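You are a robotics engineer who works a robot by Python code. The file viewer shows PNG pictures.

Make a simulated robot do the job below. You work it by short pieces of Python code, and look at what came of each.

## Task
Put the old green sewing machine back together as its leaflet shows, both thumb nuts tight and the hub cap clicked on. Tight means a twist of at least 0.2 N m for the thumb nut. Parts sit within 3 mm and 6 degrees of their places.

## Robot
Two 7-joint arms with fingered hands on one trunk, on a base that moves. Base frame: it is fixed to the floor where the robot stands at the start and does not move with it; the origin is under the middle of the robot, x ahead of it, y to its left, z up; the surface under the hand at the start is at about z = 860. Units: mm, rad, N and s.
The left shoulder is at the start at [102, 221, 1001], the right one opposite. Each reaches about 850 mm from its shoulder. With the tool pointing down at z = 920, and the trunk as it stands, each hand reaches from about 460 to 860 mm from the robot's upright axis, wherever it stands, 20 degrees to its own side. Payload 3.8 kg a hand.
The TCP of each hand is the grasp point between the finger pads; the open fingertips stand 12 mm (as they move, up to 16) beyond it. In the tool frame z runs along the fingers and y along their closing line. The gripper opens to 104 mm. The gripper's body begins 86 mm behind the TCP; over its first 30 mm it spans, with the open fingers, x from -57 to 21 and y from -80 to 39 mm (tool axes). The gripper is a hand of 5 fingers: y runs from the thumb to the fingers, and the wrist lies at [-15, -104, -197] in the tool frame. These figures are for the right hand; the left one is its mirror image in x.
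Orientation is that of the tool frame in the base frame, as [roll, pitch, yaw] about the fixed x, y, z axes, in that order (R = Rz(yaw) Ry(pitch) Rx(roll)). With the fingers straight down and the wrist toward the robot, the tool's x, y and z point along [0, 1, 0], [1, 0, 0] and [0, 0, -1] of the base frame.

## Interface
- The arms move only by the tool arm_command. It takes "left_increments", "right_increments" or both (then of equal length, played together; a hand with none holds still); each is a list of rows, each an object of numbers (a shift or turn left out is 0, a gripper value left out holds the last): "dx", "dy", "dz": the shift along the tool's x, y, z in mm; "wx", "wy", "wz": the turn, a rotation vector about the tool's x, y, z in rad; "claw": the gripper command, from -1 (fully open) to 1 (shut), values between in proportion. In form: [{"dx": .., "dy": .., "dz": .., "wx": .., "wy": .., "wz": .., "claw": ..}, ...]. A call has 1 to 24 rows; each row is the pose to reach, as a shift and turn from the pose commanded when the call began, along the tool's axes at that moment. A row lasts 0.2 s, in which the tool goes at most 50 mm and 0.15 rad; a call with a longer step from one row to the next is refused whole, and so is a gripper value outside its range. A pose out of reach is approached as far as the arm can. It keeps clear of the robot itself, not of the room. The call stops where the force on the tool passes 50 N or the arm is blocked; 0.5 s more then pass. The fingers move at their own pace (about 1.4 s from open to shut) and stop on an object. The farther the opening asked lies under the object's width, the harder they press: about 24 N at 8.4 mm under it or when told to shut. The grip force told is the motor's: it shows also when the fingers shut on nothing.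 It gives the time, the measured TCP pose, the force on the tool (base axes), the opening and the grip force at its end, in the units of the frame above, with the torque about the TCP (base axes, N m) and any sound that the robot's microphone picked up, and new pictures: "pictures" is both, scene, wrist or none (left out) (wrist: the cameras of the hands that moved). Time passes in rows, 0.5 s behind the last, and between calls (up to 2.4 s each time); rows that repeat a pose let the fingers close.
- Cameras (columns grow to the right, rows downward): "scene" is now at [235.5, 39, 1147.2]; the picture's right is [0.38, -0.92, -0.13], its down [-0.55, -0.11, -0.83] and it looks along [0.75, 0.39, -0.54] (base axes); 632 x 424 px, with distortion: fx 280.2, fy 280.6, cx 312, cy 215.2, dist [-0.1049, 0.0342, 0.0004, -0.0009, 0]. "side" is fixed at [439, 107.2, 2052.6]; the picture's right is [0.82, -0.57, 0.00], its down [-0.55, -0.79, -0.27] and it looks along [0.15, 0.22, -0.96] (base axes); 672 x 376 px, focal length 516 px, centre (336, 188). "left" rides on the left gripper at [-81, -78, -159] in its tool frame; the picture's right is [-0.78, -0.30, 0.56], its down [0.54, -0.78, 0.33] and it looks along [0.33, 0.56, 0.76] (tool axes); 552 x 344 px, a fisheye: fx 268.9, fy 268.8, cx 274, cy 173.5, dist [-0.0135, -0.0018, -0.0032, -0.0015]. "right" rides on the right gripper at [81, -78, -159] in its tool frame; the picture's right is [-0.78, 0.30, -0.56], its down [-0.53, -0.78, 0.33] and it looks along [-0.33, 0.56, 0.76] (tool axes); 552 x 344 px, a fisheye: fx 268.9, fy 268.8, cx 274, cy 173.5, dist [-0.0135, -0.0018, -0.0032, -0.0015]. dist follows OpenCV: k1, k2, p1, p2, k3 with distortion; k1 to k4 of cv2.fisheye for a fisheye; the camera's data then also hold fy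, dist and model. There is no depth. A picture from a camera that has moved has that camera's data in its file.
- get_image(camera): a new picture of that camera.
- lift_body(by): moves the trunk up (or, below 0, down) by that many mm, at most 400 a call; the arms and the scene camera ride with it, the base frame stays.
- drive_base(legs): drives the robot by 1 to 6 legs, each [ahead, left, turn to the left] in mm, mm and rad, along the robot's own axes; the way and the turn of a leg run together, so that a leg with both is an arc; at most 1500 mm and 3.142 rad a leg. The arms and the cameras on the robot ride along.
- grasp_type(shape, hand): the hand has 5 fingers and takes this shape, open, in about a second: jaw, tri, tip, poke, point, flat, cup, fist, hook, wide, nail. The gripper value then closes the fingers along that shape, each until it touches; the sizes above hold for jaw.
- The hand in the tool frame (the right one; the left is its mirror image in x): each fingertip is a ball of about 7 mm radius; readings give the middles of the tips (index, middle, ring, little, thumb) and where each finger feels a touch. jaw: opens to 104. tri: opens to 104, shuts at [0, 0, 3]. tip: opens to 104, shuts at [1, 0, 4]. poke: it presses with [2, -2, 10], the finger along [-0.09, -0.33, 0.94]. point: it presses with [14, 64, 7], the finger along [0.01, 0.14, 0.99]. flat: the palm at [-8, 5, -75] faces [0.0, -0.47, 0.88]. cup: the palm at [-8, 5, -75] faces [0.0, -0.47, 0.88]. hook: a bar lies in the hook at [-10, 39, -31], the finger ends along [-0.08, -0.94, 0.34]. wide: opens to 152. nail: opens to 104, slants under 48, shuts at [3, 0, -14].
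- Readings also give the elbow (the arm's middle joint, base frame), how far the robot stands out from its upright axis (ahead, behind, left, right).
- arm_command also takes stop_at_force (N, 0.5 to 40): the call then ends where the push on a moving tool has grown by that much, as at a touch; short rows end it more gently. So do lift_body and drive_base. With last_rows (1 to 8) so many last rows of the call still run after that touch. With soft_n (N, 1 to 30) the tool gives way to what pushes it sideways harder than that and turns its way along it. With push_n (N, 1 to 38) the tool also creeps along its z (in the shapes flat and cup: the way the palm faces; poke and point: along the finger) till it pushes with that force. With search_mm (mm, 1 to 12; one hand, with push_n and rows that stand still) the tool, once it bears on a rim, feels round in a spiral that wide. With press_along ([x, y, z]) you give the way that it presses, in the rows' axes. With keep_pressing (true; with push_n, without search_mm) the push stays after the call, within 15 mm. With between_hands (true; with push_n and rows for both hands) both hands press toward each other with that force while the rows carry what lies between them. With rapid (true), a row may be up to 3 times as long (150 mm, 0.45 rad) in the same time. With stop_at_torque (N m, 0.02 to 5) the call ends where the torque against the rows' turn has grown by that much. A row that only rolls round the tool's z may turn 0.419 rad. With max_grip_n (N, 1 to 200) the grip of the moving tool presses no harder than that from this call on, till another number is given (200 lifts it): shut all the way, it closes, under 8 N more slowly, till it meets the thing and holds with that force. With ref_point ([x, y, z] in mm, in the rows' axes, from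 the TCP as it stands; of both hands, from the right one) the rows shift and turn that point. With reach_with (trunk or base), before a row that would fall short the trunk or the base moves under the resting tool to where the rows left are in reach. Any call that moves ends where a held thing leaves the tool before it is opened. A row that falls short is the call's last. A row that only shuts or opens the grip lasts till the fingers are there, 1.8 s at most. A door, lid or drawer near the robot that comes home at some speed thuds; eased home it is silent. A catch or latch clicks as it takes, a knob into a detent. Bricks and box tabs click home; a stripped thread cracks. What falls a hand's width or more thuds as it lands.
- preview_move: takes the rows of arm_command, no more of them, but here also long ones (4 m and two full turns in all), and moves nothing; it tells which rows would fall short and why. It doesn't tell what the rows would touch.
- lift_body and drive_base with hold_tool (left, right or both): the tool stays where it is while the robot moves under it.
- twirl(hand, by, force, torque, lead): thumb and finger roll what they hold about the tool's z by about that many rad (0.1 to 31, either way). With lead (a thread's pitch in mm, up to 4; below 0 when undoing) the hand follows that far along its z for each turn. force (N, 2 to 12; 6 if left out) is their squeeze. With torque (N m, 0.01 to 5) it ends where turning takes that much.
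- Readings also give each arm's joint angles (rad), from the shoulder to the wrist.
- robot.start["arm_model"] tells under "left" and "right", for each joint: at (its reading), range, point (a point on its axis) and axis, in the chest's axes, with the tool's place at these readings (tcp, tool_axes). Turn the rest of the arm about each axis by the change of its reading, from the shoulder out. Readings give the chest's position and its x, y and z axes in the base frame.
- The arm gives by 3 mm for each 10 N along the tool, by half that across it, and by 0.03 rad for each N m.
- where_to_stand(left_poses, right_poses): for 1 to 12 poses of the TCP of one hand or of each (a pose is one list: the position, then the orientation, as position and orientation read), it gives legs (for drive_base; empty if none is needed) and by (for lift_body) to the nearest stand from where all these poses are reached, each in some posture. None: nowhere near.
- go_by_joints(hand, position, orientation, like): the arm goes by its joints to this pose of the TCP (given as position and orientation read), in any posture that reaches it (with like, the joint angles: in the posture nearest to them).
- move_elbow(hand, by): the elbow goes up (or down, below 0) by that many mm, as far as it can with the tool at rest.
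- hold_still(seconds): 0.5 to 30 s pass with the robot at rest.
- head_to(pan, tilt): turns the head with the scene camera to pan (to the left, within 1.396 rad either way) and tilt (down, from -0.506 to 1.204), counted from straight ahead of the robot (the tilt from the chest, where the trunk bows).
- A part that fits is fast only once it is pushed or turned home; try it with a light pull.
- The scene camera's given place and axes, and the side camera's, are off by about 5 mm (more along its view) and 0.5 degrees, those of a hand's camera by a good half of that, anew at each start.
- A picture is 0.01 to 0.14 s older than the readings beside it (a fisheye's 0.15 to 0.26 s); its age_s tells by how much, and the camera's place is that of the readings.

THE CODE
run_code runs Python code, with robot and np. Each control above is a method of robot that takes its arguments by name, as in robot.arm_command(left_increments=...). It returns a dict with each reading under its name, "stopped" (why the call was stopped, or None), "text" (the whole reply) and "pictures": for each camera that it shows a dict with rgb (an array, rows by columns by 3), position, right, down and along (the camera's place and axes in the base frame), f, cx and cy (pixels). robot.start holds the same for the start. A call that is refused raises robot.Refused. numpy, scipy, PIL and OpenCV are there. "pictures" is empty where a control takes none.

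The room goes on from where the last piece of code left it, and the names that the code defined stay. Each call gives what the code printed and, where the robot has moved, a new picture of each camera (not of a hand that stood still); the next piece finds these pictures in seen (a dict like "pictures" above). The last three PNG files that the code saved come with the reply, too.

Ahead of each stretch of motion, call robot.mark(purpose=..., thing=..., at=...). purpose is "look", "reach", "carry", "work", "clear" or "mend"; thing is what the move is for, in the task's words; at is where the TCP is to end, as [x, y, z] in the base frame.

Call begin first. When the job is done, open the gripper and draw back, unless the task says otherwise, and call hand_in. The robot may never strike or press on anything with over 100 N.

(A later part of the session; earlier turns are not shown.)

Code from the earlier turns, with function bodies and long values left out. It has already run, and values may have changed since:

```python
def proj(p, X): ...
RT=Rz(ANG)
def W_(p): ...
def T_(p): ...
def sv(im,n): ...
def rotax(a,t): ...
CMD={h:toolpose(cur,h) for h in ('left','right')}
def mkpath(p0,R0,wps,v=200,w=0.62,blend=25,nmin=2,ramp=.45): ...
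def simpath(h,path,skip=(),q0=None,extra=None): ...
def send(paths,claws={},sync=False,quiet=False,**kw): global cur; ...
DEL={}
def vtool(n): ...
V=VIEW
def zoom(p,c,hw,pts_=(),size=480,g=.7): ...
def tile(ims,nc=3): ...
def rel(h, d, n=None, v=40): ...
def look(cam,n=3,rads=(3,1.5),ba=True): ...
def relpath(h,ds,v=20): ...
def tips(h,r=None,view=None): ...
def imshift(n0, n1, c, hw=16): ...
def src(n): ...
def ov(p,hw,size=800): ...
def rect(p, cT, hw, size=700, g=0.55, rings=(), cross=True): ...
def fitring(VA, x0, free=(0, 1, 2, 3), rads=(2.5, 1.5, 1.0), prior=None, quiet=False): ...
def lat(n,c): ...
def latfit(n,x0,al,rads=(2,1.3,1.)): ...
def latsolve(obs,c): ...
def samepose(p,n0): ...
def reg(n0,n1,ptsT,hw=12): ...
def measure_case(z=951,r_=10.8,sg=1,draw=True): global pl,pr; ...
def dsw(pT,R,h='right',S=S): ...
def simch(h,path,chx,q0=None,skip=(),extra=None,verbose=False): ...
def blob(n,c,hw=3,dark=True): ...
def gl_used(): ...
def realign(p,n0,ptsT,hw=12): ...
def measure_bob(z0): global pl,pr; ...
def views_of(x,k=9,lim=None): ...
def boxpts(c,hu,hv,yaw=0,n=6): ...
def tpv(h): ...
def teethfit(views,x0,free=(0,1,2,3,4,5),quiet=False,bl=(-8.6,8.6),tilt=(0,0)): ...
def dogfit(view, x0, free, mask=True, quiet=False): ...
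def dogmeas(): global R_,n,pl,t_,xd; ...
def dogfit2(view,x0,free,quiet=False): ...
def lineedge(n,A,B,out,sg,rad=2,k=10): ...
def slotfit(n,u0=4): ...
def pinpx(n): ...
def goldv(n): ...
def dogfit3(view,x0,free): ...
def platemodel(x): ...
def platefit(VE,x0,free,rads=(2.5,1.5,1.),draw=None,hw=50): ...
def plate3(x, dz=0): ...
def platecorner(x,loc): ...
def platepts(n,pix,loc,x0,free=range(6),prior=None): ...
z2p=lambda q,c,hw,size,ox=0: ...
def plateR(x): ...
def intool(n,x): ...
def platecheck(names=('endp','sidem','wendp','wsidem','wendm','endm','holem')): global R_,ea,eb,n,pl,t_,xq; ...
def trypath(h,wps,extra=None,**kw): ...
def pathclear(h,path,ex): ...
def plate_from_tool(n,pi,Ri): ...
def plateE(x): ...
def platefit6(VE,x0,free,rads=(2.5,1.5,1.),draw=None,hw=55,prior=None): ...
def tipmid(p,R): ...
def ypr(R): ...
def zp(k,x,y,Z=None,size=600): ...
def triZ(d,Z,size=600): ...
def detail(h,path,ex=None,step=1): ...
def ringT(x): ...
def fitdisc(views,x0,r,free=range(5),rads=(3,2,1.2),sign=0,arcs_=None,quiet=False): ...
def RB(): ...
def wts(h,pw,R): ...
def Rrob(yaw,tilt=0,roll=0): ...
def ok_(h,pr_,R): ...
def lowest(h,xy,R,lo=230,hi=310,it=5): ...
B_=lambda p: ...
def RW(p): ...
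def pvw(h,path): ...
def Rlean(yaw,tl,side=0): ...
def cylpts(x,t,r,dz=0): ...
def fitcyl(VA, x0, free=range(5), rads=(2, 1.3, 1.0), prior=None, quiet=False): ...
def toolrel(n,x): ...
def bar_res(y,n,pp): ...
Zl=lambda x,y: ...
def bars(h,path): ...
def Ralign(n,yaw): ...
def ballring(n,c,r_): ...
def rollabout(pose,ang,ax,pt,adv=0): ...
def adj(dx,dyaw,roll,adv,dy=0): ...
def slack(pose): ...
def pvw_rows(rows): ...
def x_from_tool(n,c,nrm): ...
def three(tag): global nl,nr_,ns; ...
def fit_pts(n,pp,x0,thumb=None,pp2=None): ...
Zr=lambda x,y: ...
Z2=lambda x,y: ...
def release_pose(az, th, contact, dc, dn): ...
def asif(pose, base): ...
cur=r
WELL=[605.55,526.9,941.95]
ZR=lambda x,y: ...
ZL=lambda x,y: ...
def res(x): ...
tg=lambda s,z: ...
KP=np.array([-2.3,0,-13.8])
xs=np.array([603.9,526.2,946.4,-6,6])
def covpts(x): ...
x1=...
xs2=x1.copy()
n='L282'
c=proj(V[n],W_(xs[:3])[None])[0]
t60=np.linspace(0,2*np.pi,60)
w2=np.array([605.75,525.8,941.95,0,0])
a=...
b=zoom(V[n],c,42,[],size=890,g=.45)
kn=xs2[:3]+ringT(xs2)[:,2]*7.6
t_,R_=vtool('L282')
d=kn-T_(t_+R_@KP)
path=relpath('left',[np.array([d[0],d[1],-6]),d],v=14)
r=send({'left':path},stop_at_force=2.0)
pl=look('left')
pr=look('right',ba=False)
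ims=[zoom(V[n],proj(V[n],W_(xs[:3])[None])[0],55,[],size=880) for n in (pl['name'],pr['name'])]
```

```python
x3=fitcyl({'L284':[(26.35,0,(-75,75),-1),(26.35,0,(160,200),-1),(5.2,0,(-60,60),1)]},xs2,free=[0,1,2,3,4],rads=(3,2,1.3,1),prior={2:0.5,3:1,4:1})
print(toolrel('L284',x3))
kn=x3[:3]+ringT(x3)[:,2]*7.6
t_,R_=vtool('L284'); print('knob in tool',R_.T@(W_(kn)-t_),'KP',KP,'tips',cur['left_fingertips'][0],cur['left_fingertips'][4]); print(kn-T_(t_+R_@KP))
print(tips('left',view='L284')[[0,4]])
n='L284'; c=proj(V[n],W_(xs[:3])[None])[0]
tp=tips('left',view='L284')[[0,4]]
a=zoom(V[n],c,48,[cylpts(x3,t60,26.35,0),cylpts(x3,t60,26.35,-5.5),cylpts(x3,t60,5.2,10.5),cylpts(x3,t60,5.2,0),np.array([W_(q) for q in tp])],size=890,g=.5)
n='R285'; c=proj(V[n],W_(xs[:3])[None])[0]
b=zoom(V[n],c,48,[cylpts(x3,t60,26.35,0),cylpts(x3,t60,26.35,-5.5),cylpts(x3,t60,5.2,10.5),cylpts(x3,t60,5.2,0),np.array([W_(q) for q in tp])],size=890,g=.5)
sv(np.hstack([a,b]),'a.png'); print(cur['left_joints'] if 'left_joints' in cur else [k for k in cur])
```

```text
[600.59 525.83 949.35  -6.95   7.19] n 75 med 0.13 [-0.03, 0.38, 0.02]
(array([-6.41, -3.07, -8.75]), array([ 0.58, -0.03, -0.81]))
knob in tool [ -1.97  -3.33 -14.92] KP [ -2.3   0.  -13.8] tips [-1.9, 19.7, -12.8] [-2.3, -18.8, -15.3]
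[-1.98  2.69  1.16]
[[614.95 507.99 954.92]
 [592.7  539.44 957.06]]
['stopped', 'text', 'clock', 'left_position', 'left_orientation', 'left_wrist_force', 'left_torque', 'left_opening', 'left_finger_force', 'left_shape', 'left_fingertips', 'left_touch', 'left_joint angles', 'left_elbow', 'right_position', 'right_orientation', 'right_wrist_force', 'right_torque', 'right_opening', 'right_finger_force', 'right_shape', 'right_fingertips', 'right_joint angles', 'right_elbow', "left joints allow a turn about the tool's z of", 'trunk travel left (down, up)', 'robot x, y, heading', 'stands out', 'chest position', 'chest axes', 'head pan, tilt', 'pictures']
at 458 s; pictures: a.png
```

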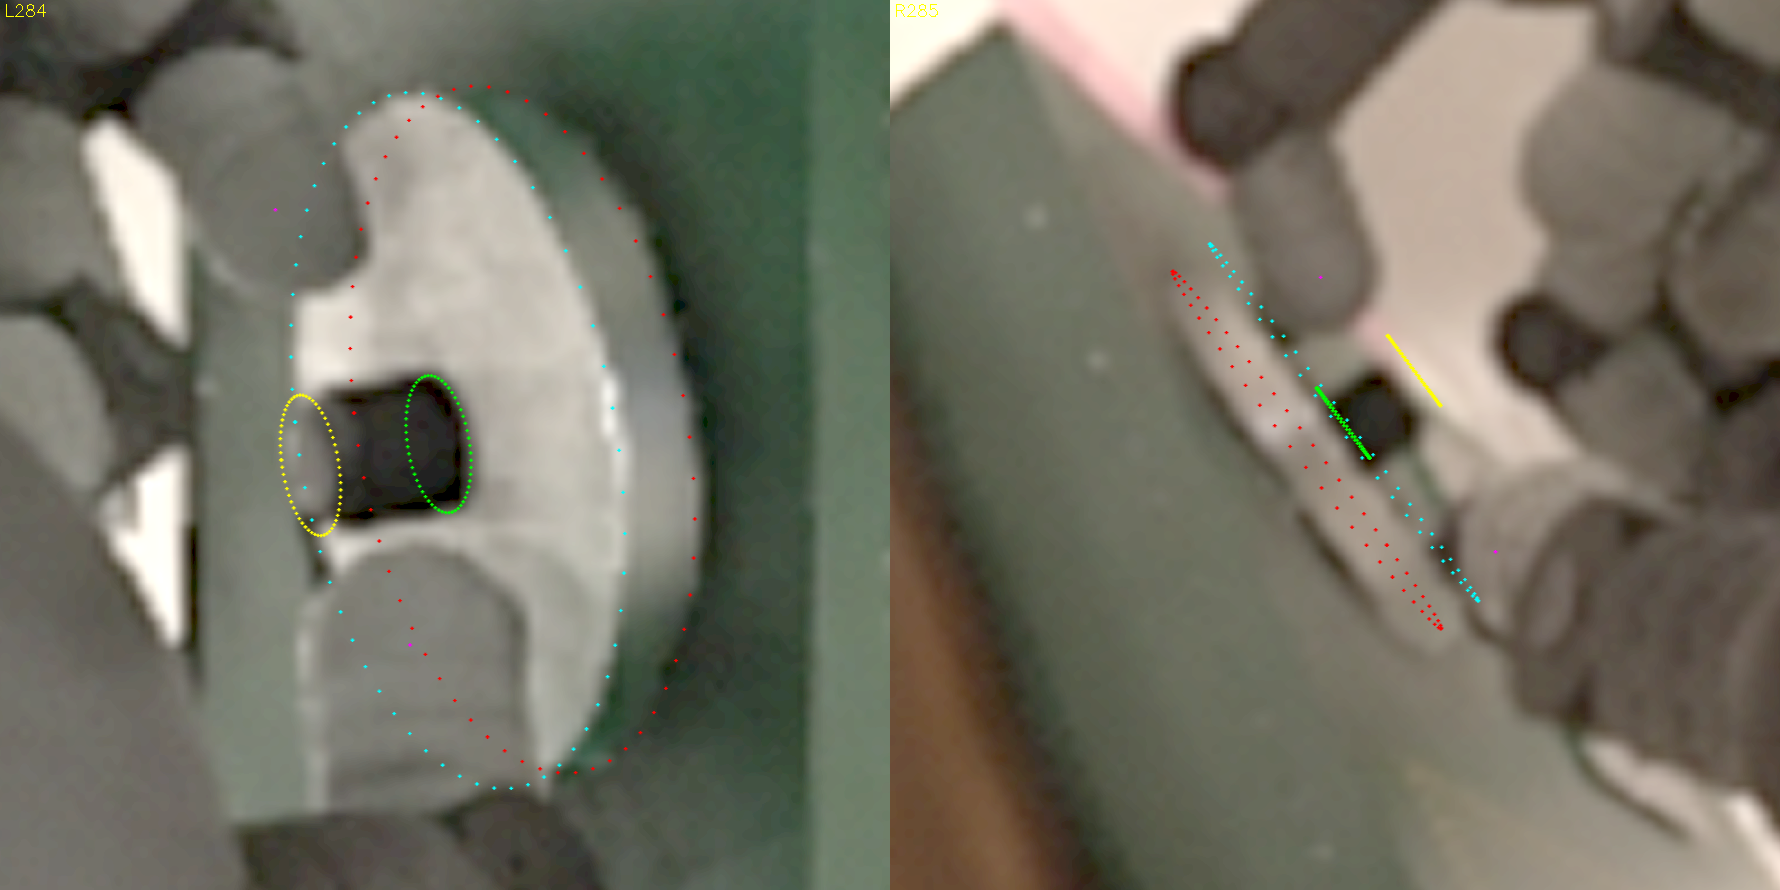

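```python
for z in (946.3,947.3):
    x0=xs2.copy(); x0[2]=z
    x3=fitcyl({'L284':[(26.35,0,(-75,75),-1),(26.35,0,(160,200),-1),(5.2,0,(-60,60),1)]},x0,free=[0,1,3,4],rads=(3,2,1.3,1),prior={3:1,4:1})
    kn=x3[:3]+ringT(x3)[:,2]*7.6
    t_,R_=vtool('L284'); print('knob in tool',R_.T@(W_(kn)-t_)); print(kn-T_(t_+R_@KP))
print(cur['left_joint angles'],cur['left_elbow'],[ (j['range']) for j in robot.start['arm_model']['left']['joints']] if 'joints' in robot.start['arm_model']['left'] else robot.start['arm_model']['left'].keys())
print(T_(V['L282']['rd']['left_position']),T_(V['L284']['rd']['left_position']),V['L282']['rd']['left_joint angles'])
print(DEL['L282'],DEL['L284'])
```

```text
[605.47 525.81 946.3   -6.75   5.09] n 68 med 0.15 [-0.06, -0.12, 0.02]
knob in tool [  0.15  -0.77 -10.53]
[ 2.62  2.64 -1.86]
[603.64 525.96 947.3   -6.89   6.05] n 76 med 0.25 [-0.23, 0.53, 0.07]
knob in tool [ -0.61  -1.84 -12.  ]
[ 0.92  2.81 -0.88]
[0.213, 0.567, -0.979, 2.016, 0.319, -0.885, -0.436] [46.1, 796.5, 1133.7] dict_keys(['at', 'range', 'point', 'axis', 'slides', 'tcp', 'tool_axes'])
[609.84 529.09 957.2 ] [609.64 528.22 942.9 ] [0.222, 0.578, -0.97, 2.056, 0.332, -0.925, -0.431]
[-0.03  2.05 -0.26  0.18  0.14  0.37] [ 0.48  0.29  0.6   0.3   0.2  -0.18]
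at 458 s; pictures: none, as the robot has not moved
```

```python
p0,R0_=CMD['left']; Rn=R0_@rotax([1,0,0],np.radians(-4)); piv=np.array([-5.6,9,-5.5])
p1=p0+R0_@piv-Rn@piv+W_([2.7,2.3,-0.1])
path=mkpath(p0,R0_,[(p1,Rn)],v=10,w=.15,ramp=.2); print(len(path))
print(pathclear('left',path,None) if False else ''); simpath('left',path,())
r=send({'left':path},stop_at_force=3.0)
print(r['left_touch'] if 'left_touch' in r else None)
pl=look('left',ba=False); pr=look('right',ba=False)
n=pl['name']
x0=xs2.copy(); x0[2]=946.3
x3=fitcyl({n:[(26.35,0,(-75,75),-1),(26.35,0,(160,200),-1),(5.2,0,(-60,60),1)]},x0,free=[0,1,3,4],rads=(4,3,2,1.3,1),prior={3:1,4:1})
kn=x3[:3]+ringT(x3)[:,2]*7.6
t_,R_=vtool(n); print('knob in tool',R_.T@(W_(kn)-t_)); print(kn-T_(t_+R_@KP))
tp=tips('left',view=n)[[0,4]]; print(tp)
ims=[zoom(V[m],proj(V[m],W_(xs[:3])[None])[0],48,[cylpts(x3,t60,26.35,0),cylpts(x3,t60,26.35,-5.5),cylpts(x3,t60,5.2,10.5),cylpts(x3,t60,5.2,0),np.array([W_(q) for q in tp])],size=880,g=.55) for m in (pl['name'],pr['name'])]
sv(np.hstack(ims),'a.png')
```

```text
4

 sim left rows 4 ik True hand (8.8, 'head', 13, 0) arm (136.3, 'shirt', 11, 3) jmargin 0.51 elbow [ 219.  776. 1139.] q [ 0.22  0.61 -0.98  1.99  0.41 -0.77 -0.49]
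left t=458.7 T [613.08 530.72 943.7 ] yaw -58.8 z [ 0.4   0.18 -0.9 ] F [0.24 0.15 1.1 ] Tq [-0.02  0.04 -0.03] open 22.0 grip 0.2 stop: None | cmd-meas [ 2.25  1.62 -1.98] 0.22
    {'left_touch': [None, None, None, None, [-8.5, -13.1, -8.1]], "left joints allow a turn about the tool's z of": [3.142, -0.873]}
[None, None, None, None, [-8.5, -13.1, -8.1]]
view L286
 tcp [612.91 530.64 942.92] cmd-act [ 2.42  1.7  -1.2 ] tilt [401.68 182.32] pts 1 crv 14
view R287
 tcp [530.33 462.59 989.7 ] cmd-act [-0.19 -0.18 -1.1 ] tilt [554.95 551.39] pts 0 crv 0
[604.41 527.13 946.3   -6.72   6.4 ] n 72 med 0.18 [-0.08, 0.26, 0.04]
knob in tool [ -2.31  -1.09 -13.32]
[-0.38  1.02 -0.5 ]
[[616.18 510.17 953.93]
 [595.3  542.77 954.55]]
at 459 s; pictures: scene, left, side, a.png
```

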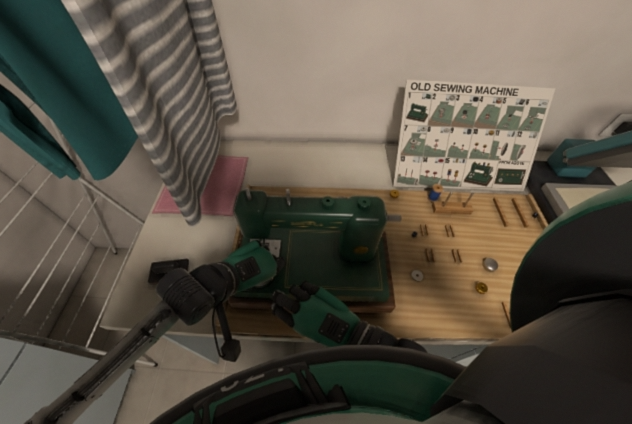

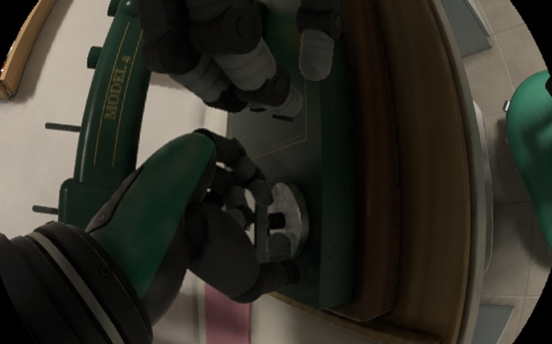

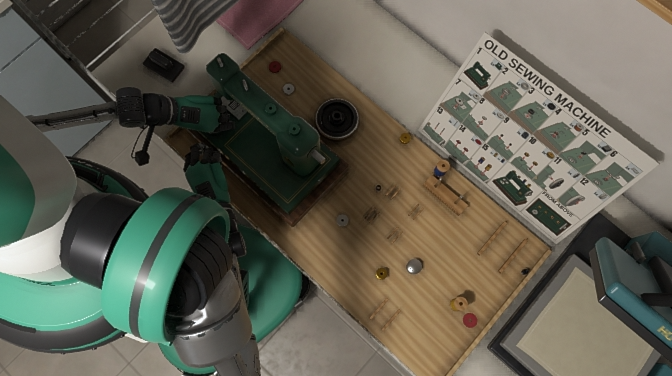

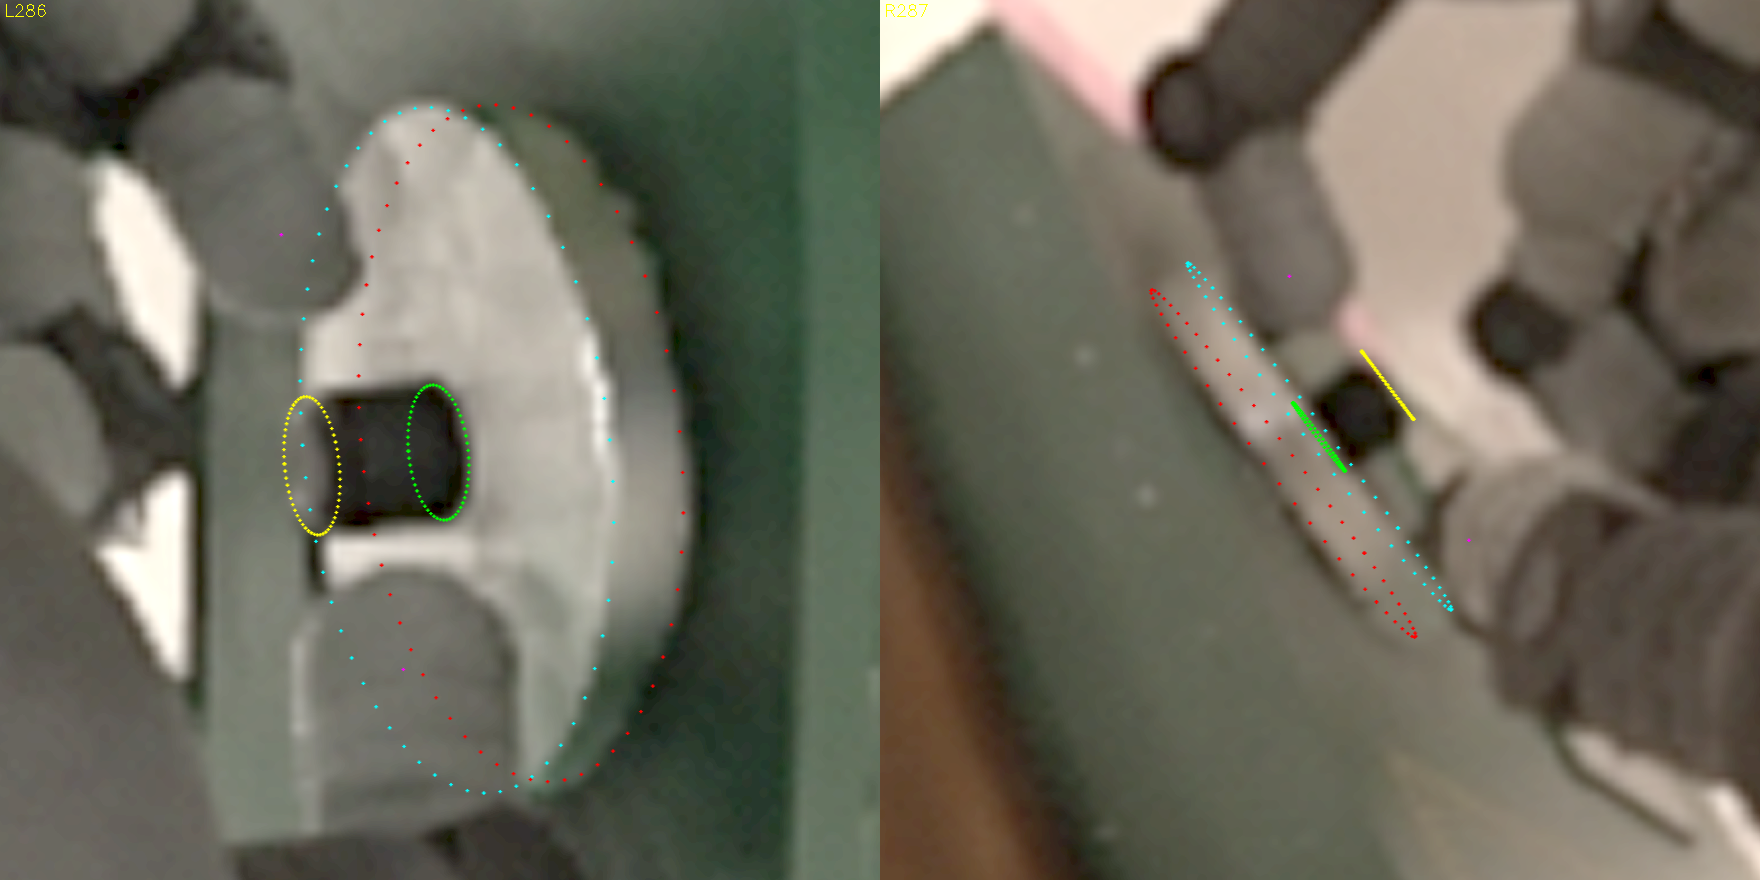

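```python
path=rel('left',[-0.35,0.55,0.1],n=2)+[None]*0
path=path+[path[-1]]*4
r=send({'left':path},{'left':1.0},max_grip_n=8)
print(r.get('left_touch'),r['left_fingertips'][0],r['left_fingertips'][4])
def covlook(z=946.3,x0=None,free=[0,1,3,4]):
    global x3
    pl=look('left',ba=False); pr=look('right',ba=False); n=pl['name']
    x0=(x3 if x0 is None else x0).copy(); x0[2]=z
    x3=fitcyl({n:[(26.35,0,(-75,75),-1),(26.35,0,(160,200),-1)]},x0,free=free,rads=(4,3,2,1.3,1),prior={3:3,4:3})
    print('toolrel',toolrel(n,x3)); tp=tips('left',view=n)[[0,4]]; print(tp)
    wl=np.array([WELL[0],WELL[1],941.95,0,0])
    ims=[zoom(V[m],proj(V[m],W_(xs[:3])[None])[0],48,pp,size=880,g=.55) for pp in ([cylpts(x3,t60,26.35,0),cylpts(x3,t60,26.35,-5.5),cylpts(x3,t60,5.2,10.5),cylpts(wl,t60,26.6,0),np.array([W_(q) for q in tp])],[]) for m in (pl['name'],pr['name'])]
    sv(tile(ims,2),'a.png'); return pl,pr
pl,pr=covlook()
```

```text
left t=460.6 T [612.68 530.29 942.8 ] yaw -58.9 z [ 0.4   0.18 -0.9 ] F [ 1.99 -2.5   0.8 ] Tq [0.   0.02 0.01] open 6.6 grip 8.0 stop: None | cmd-meas [ 2.3   2.59 -0.98] 0.21
    {'left_mean force': [1.85, -1.37, 1.14], 'left_touch': [[-3.5, 4.6, -13.8], None, None, None, [-3.3, -7.1, -15.5]], 'right_mean force': [0.01, 0.25, -0.02], "left joints allow a turn about the tool's z of": [3.142, -0.873]}
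[[-3.5, 4.6, -13.8], None, None, None, [-3.3, -7.1, -15.5]] [-4.1, 9.0, -14.1] [-1.5, -12.9, -15.9]
view L288
 tcp [613.46 530.35 943.57] cmd-act [ 1.52  2.54 -1.75] tilt [403.43 182.24] pts 1 crv 17
view R289
 tcp [530.42 462.3  989.67] cmd-act [-0.27  0.11 -1.07] tilt [554.91 551.49] pts 0 crv 0
[604.07 526.4  946.3   -6.01   7.68] n 35 med 0.15 [-0.03]
toolrel (array([-7.81, -1.33, -6.96]), array([ 0.58,  0.04, -0.81]))
[[609.34 518.1  954.94]
 [599.24 537.73 956.4 ]]
at 461 s; pictures: scene, left, side, a.png
```

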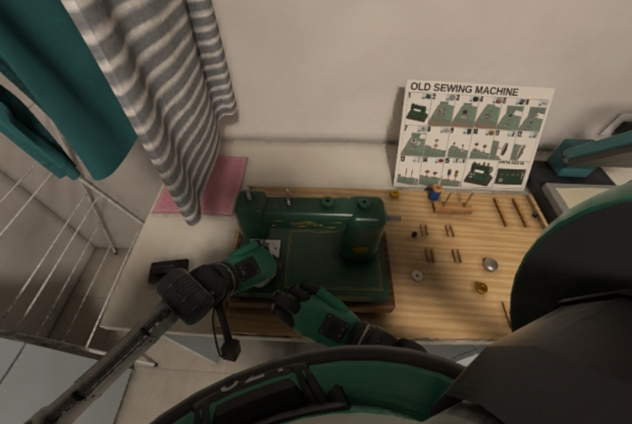

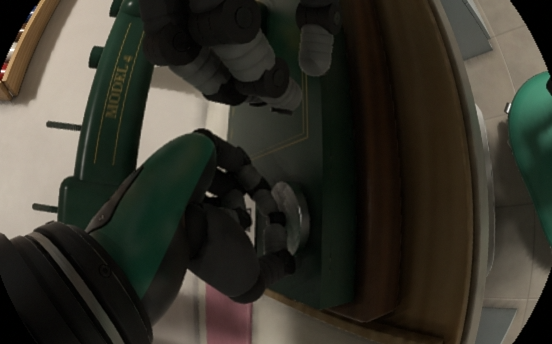

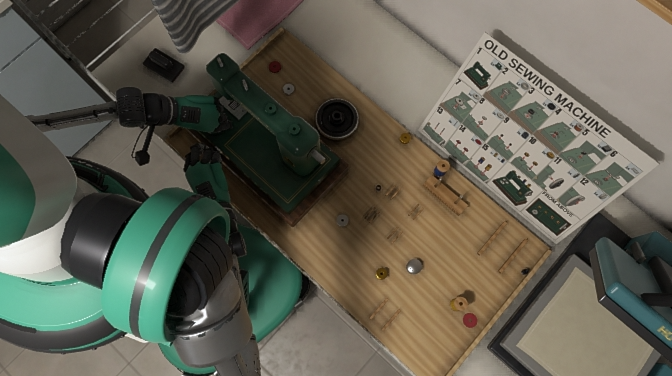

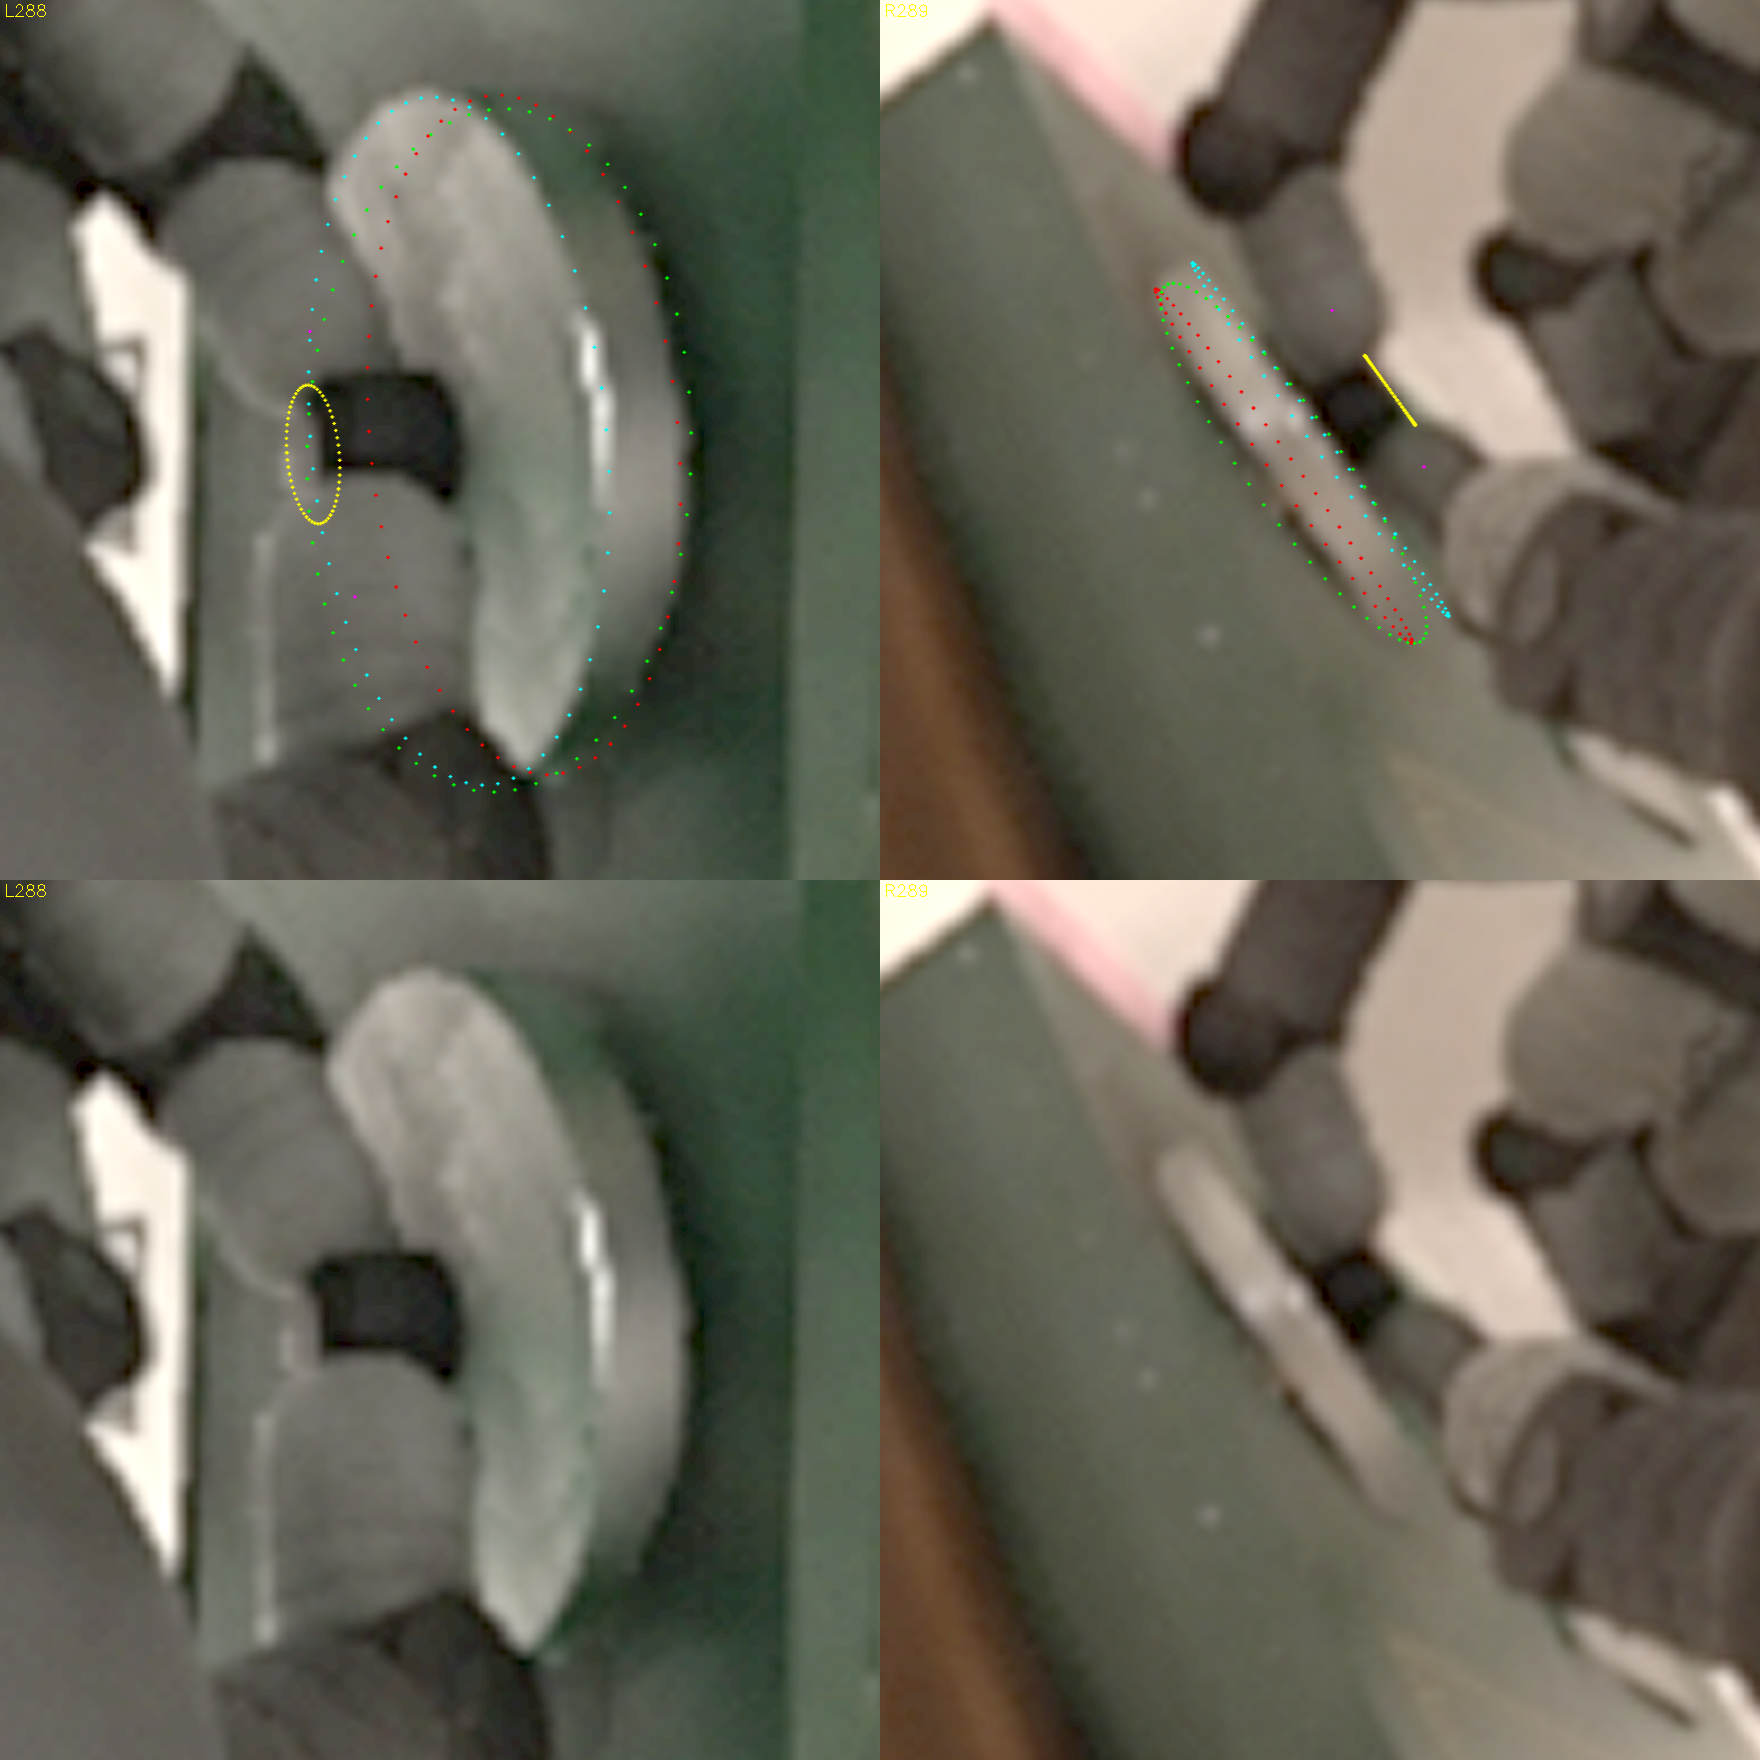

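```python
r=send({'left':relpath('left',[np.array([0.5,-0.65,0.8]),np.array([0.6,-0.7,3.6])],v=8)})
print(r.get('left_touch'),r['left_fingertips'][0],r['left_fingertips'][4])
x0=x3.copy(); x0[3:]=[-3,3]
pl,pr=covlook(948.5,x0)
```

```text
left t=461.9 T [613.15 530.6  946.3 ] yaw -58.9 z [ 0.4   0.18 -0.9 ] F [ 1.17 -1.6  -1.6 ] Tq [ 0.01 -0.01 -0.04] open 6.4 grip 3.5 stop: None | cmd-meas [ 2.42  1.59 -0.88] 0.21
    {'left_touch': [[-4.3, 5.0, -11.5], None, None, None, [-2.9, -8.2, -13.7]], "left joints allow a turn about the tool's z of": [3.142, -0.873]}
[[-4.3, 5.0, -11.5], None, None, None, [-2.9, -8.2, -13.7]] [-3.8, 8.8, -13.3] [-3.2, -13.2, -14.0]
view L290
 tcp [613.32 530.84 946.85] cmd-act [ 2.25  1.35 -1.43] tilt [402.69 181.81] pts 1 crv 20
view R291
 tcp [530.32 462.62 989.7 ] cmd-act [-0.17 -0.21 -1.1 ] tilt [554.9  551.42] pts 0 crv 0
[606.29 527.49 948.5   -6.44   2.34] n 40 med 0.19 [-0.01, -0.01]
toolrel (array([-6.22, -0.68, -4.92]), array([ 0.52, -0.02, -0.85]))
[[609.65 519.05 957.64]
 [598.44 538.   957.23]]
at 462 s; pictures: scene, left, side, a.png
```

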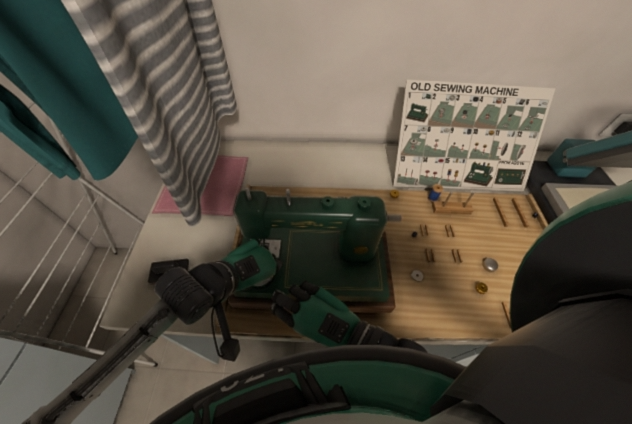

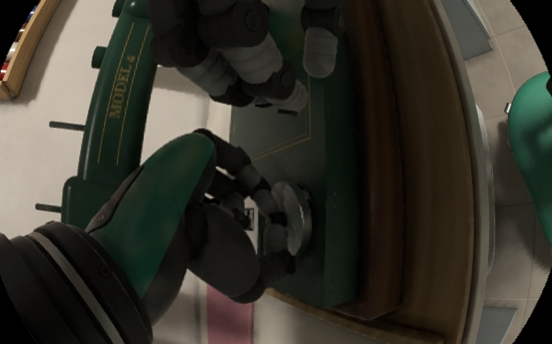

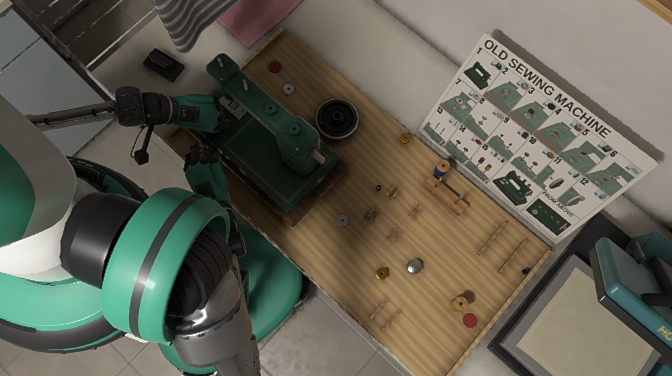

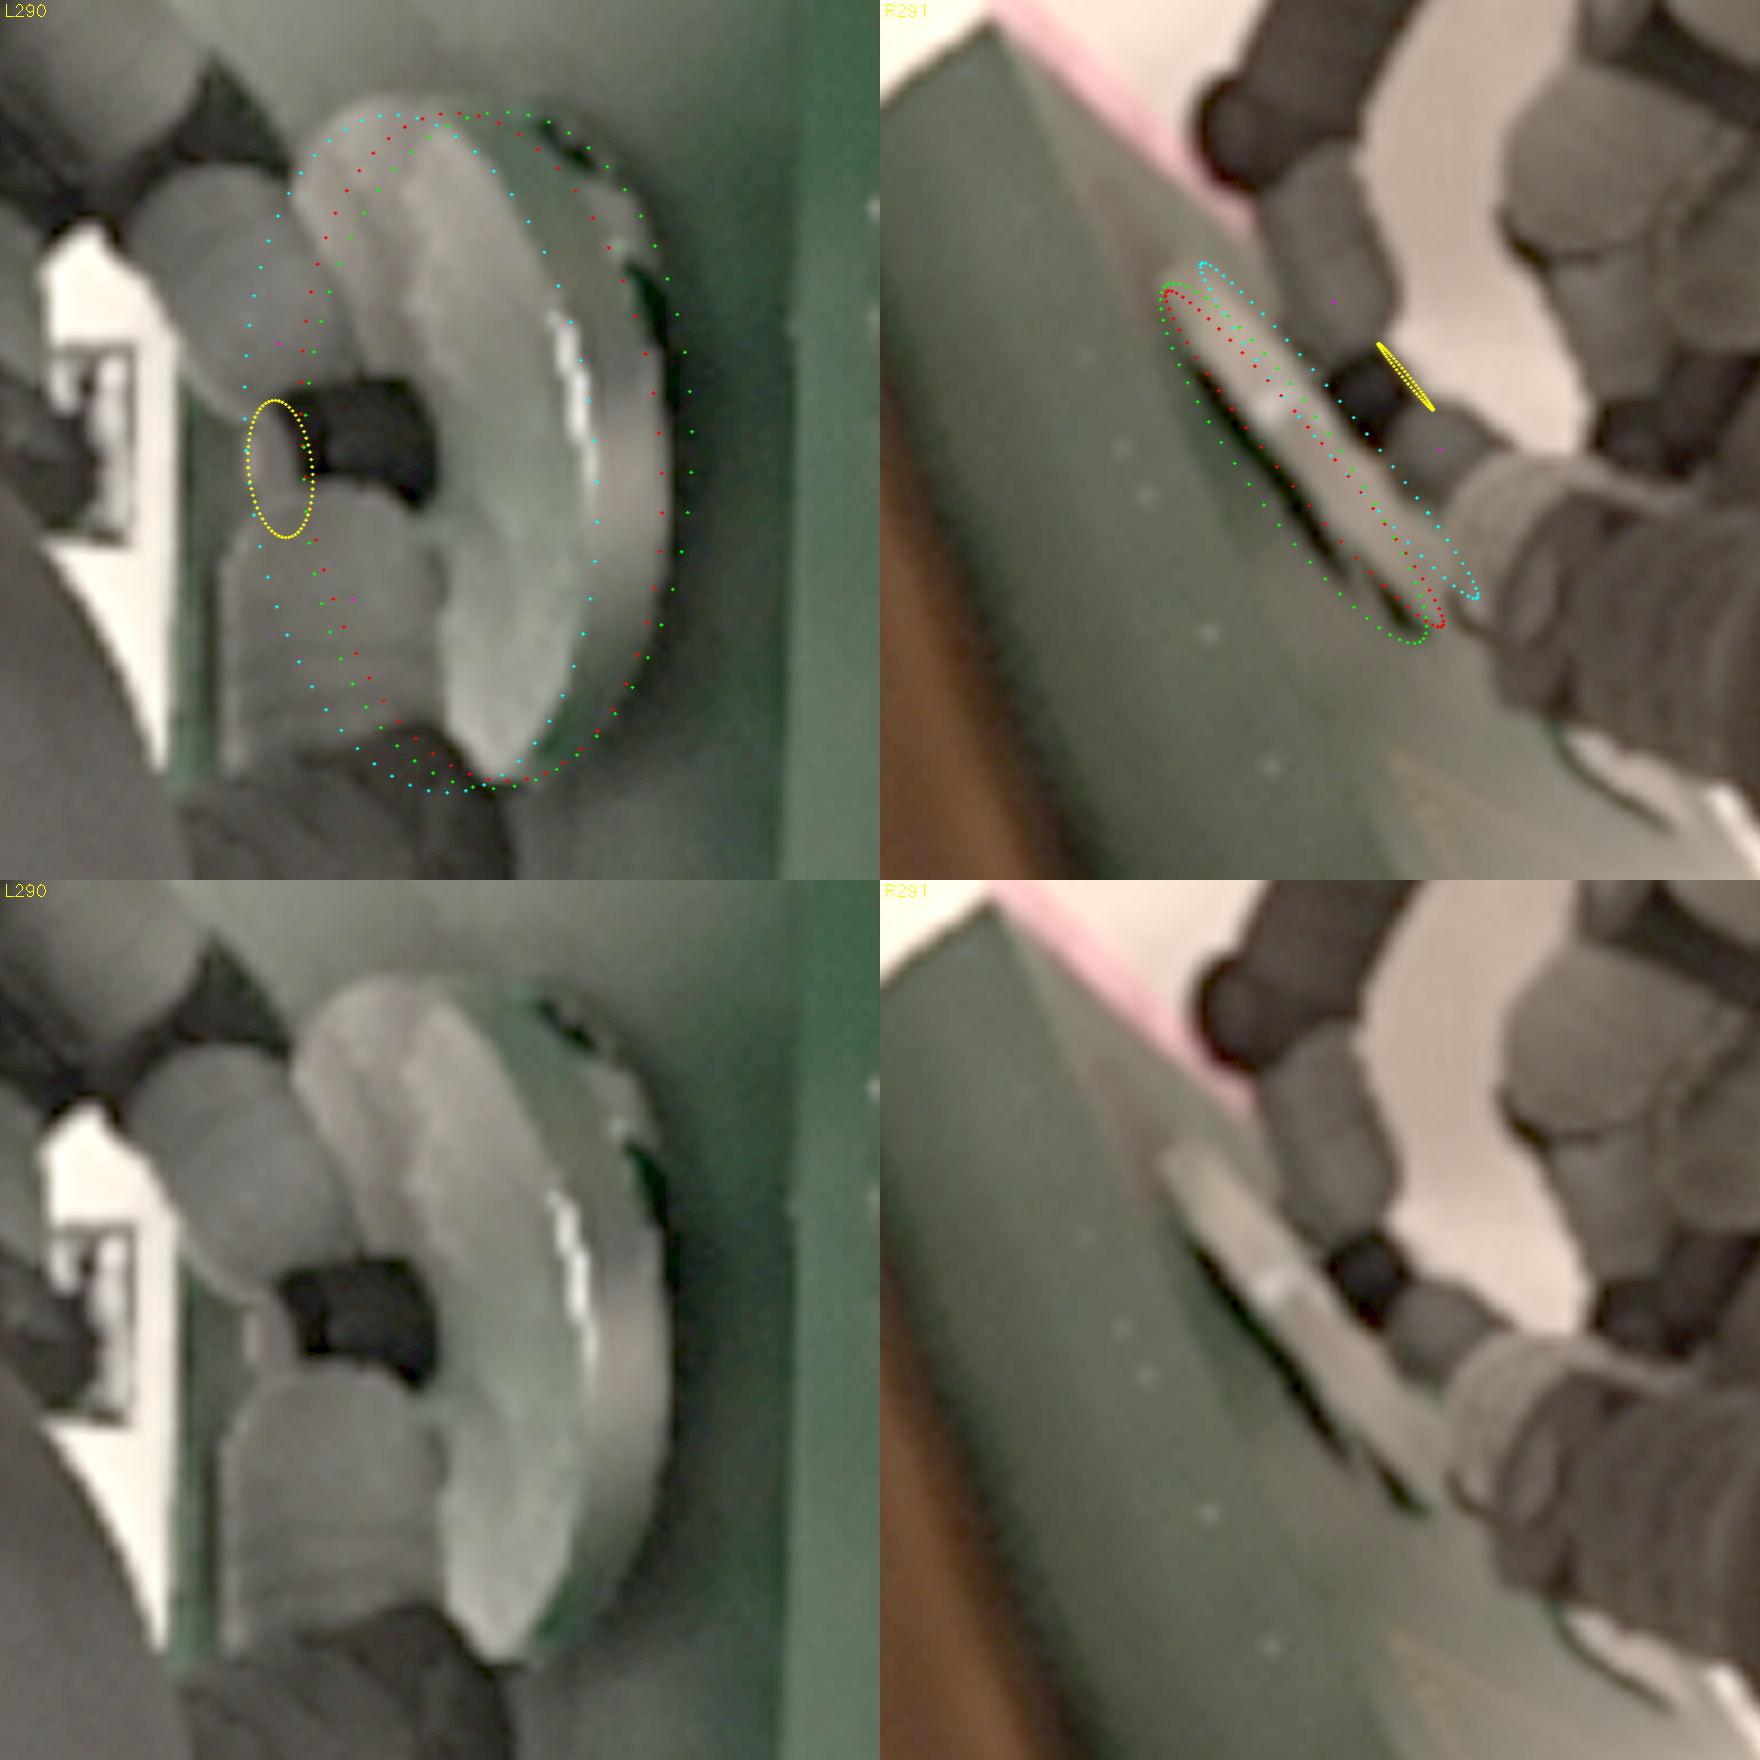

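```python
robot.mark(purpose='carry',thing='round cover',at=list(CMD['left'][0]+W_([0.7,0.1,-7])))
path=relpath('left',[np.array([0.75,0.15,-0.3]),np.array([0.75,0.15,-7.0])],v=7)
r=send({'left':path},stop_at_force=5.0)
print(r.get('left_touch'),r['left_fingertips'][0],r['left_fingertips'][4])
x0=x3.copy(); x0[3:]=[-1,0]
pl,pr=covlook(943,x0)
```

```text
left t=463.5 T [613.9  530.73 939.9 ] yaw -58.8 z [ 0.4   0.18 -0.9 ] F [-0.51 -0.91  1.2 ] Tq [ 0.02 -0.02  0.01] open 6.5 grip 2.7 stop: None | cmd-meas [ 2.42  1.6  -1.48] 0.22
    {'left_touch': [[-4.3, 5.1, -12.6], None, None, None, [-3.1, -6.2, -14.9]], "left joints allow a turn about the tool's z of": [3.142, -0.873]}
[[-4.3, 5.1, -12.6], None, None, None, [-3.1, -6.2, -14.9]] [-3.8, 8.8, -13.3] [-3.2, -13.2, -14.0]
view L292
 tcp [614.11 530.54 939.88] cmd-act [ 2.22  1.8  -1.46] tilt [403.65 181.71] pts 1 crv 15
view R293
 tcp [530.24 462.41 989.73] cmd-act [-0.1  -0.   -1.13] tilt [554.99 551.46] pts 0 crv 0
[604.4  527.11 943.    -2.62  -1.17] n 40 med 0.14 [0.05, 0.02]
toolrel (array([-7.63, -1.91, -7.34]), array([ 0.45,  0.01, -0.9 ]))
[[610.42 518.76 950.67]
 [599.21 537.7  950.24]]
at 464 s; pictures: scene, left, side, a.png
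```

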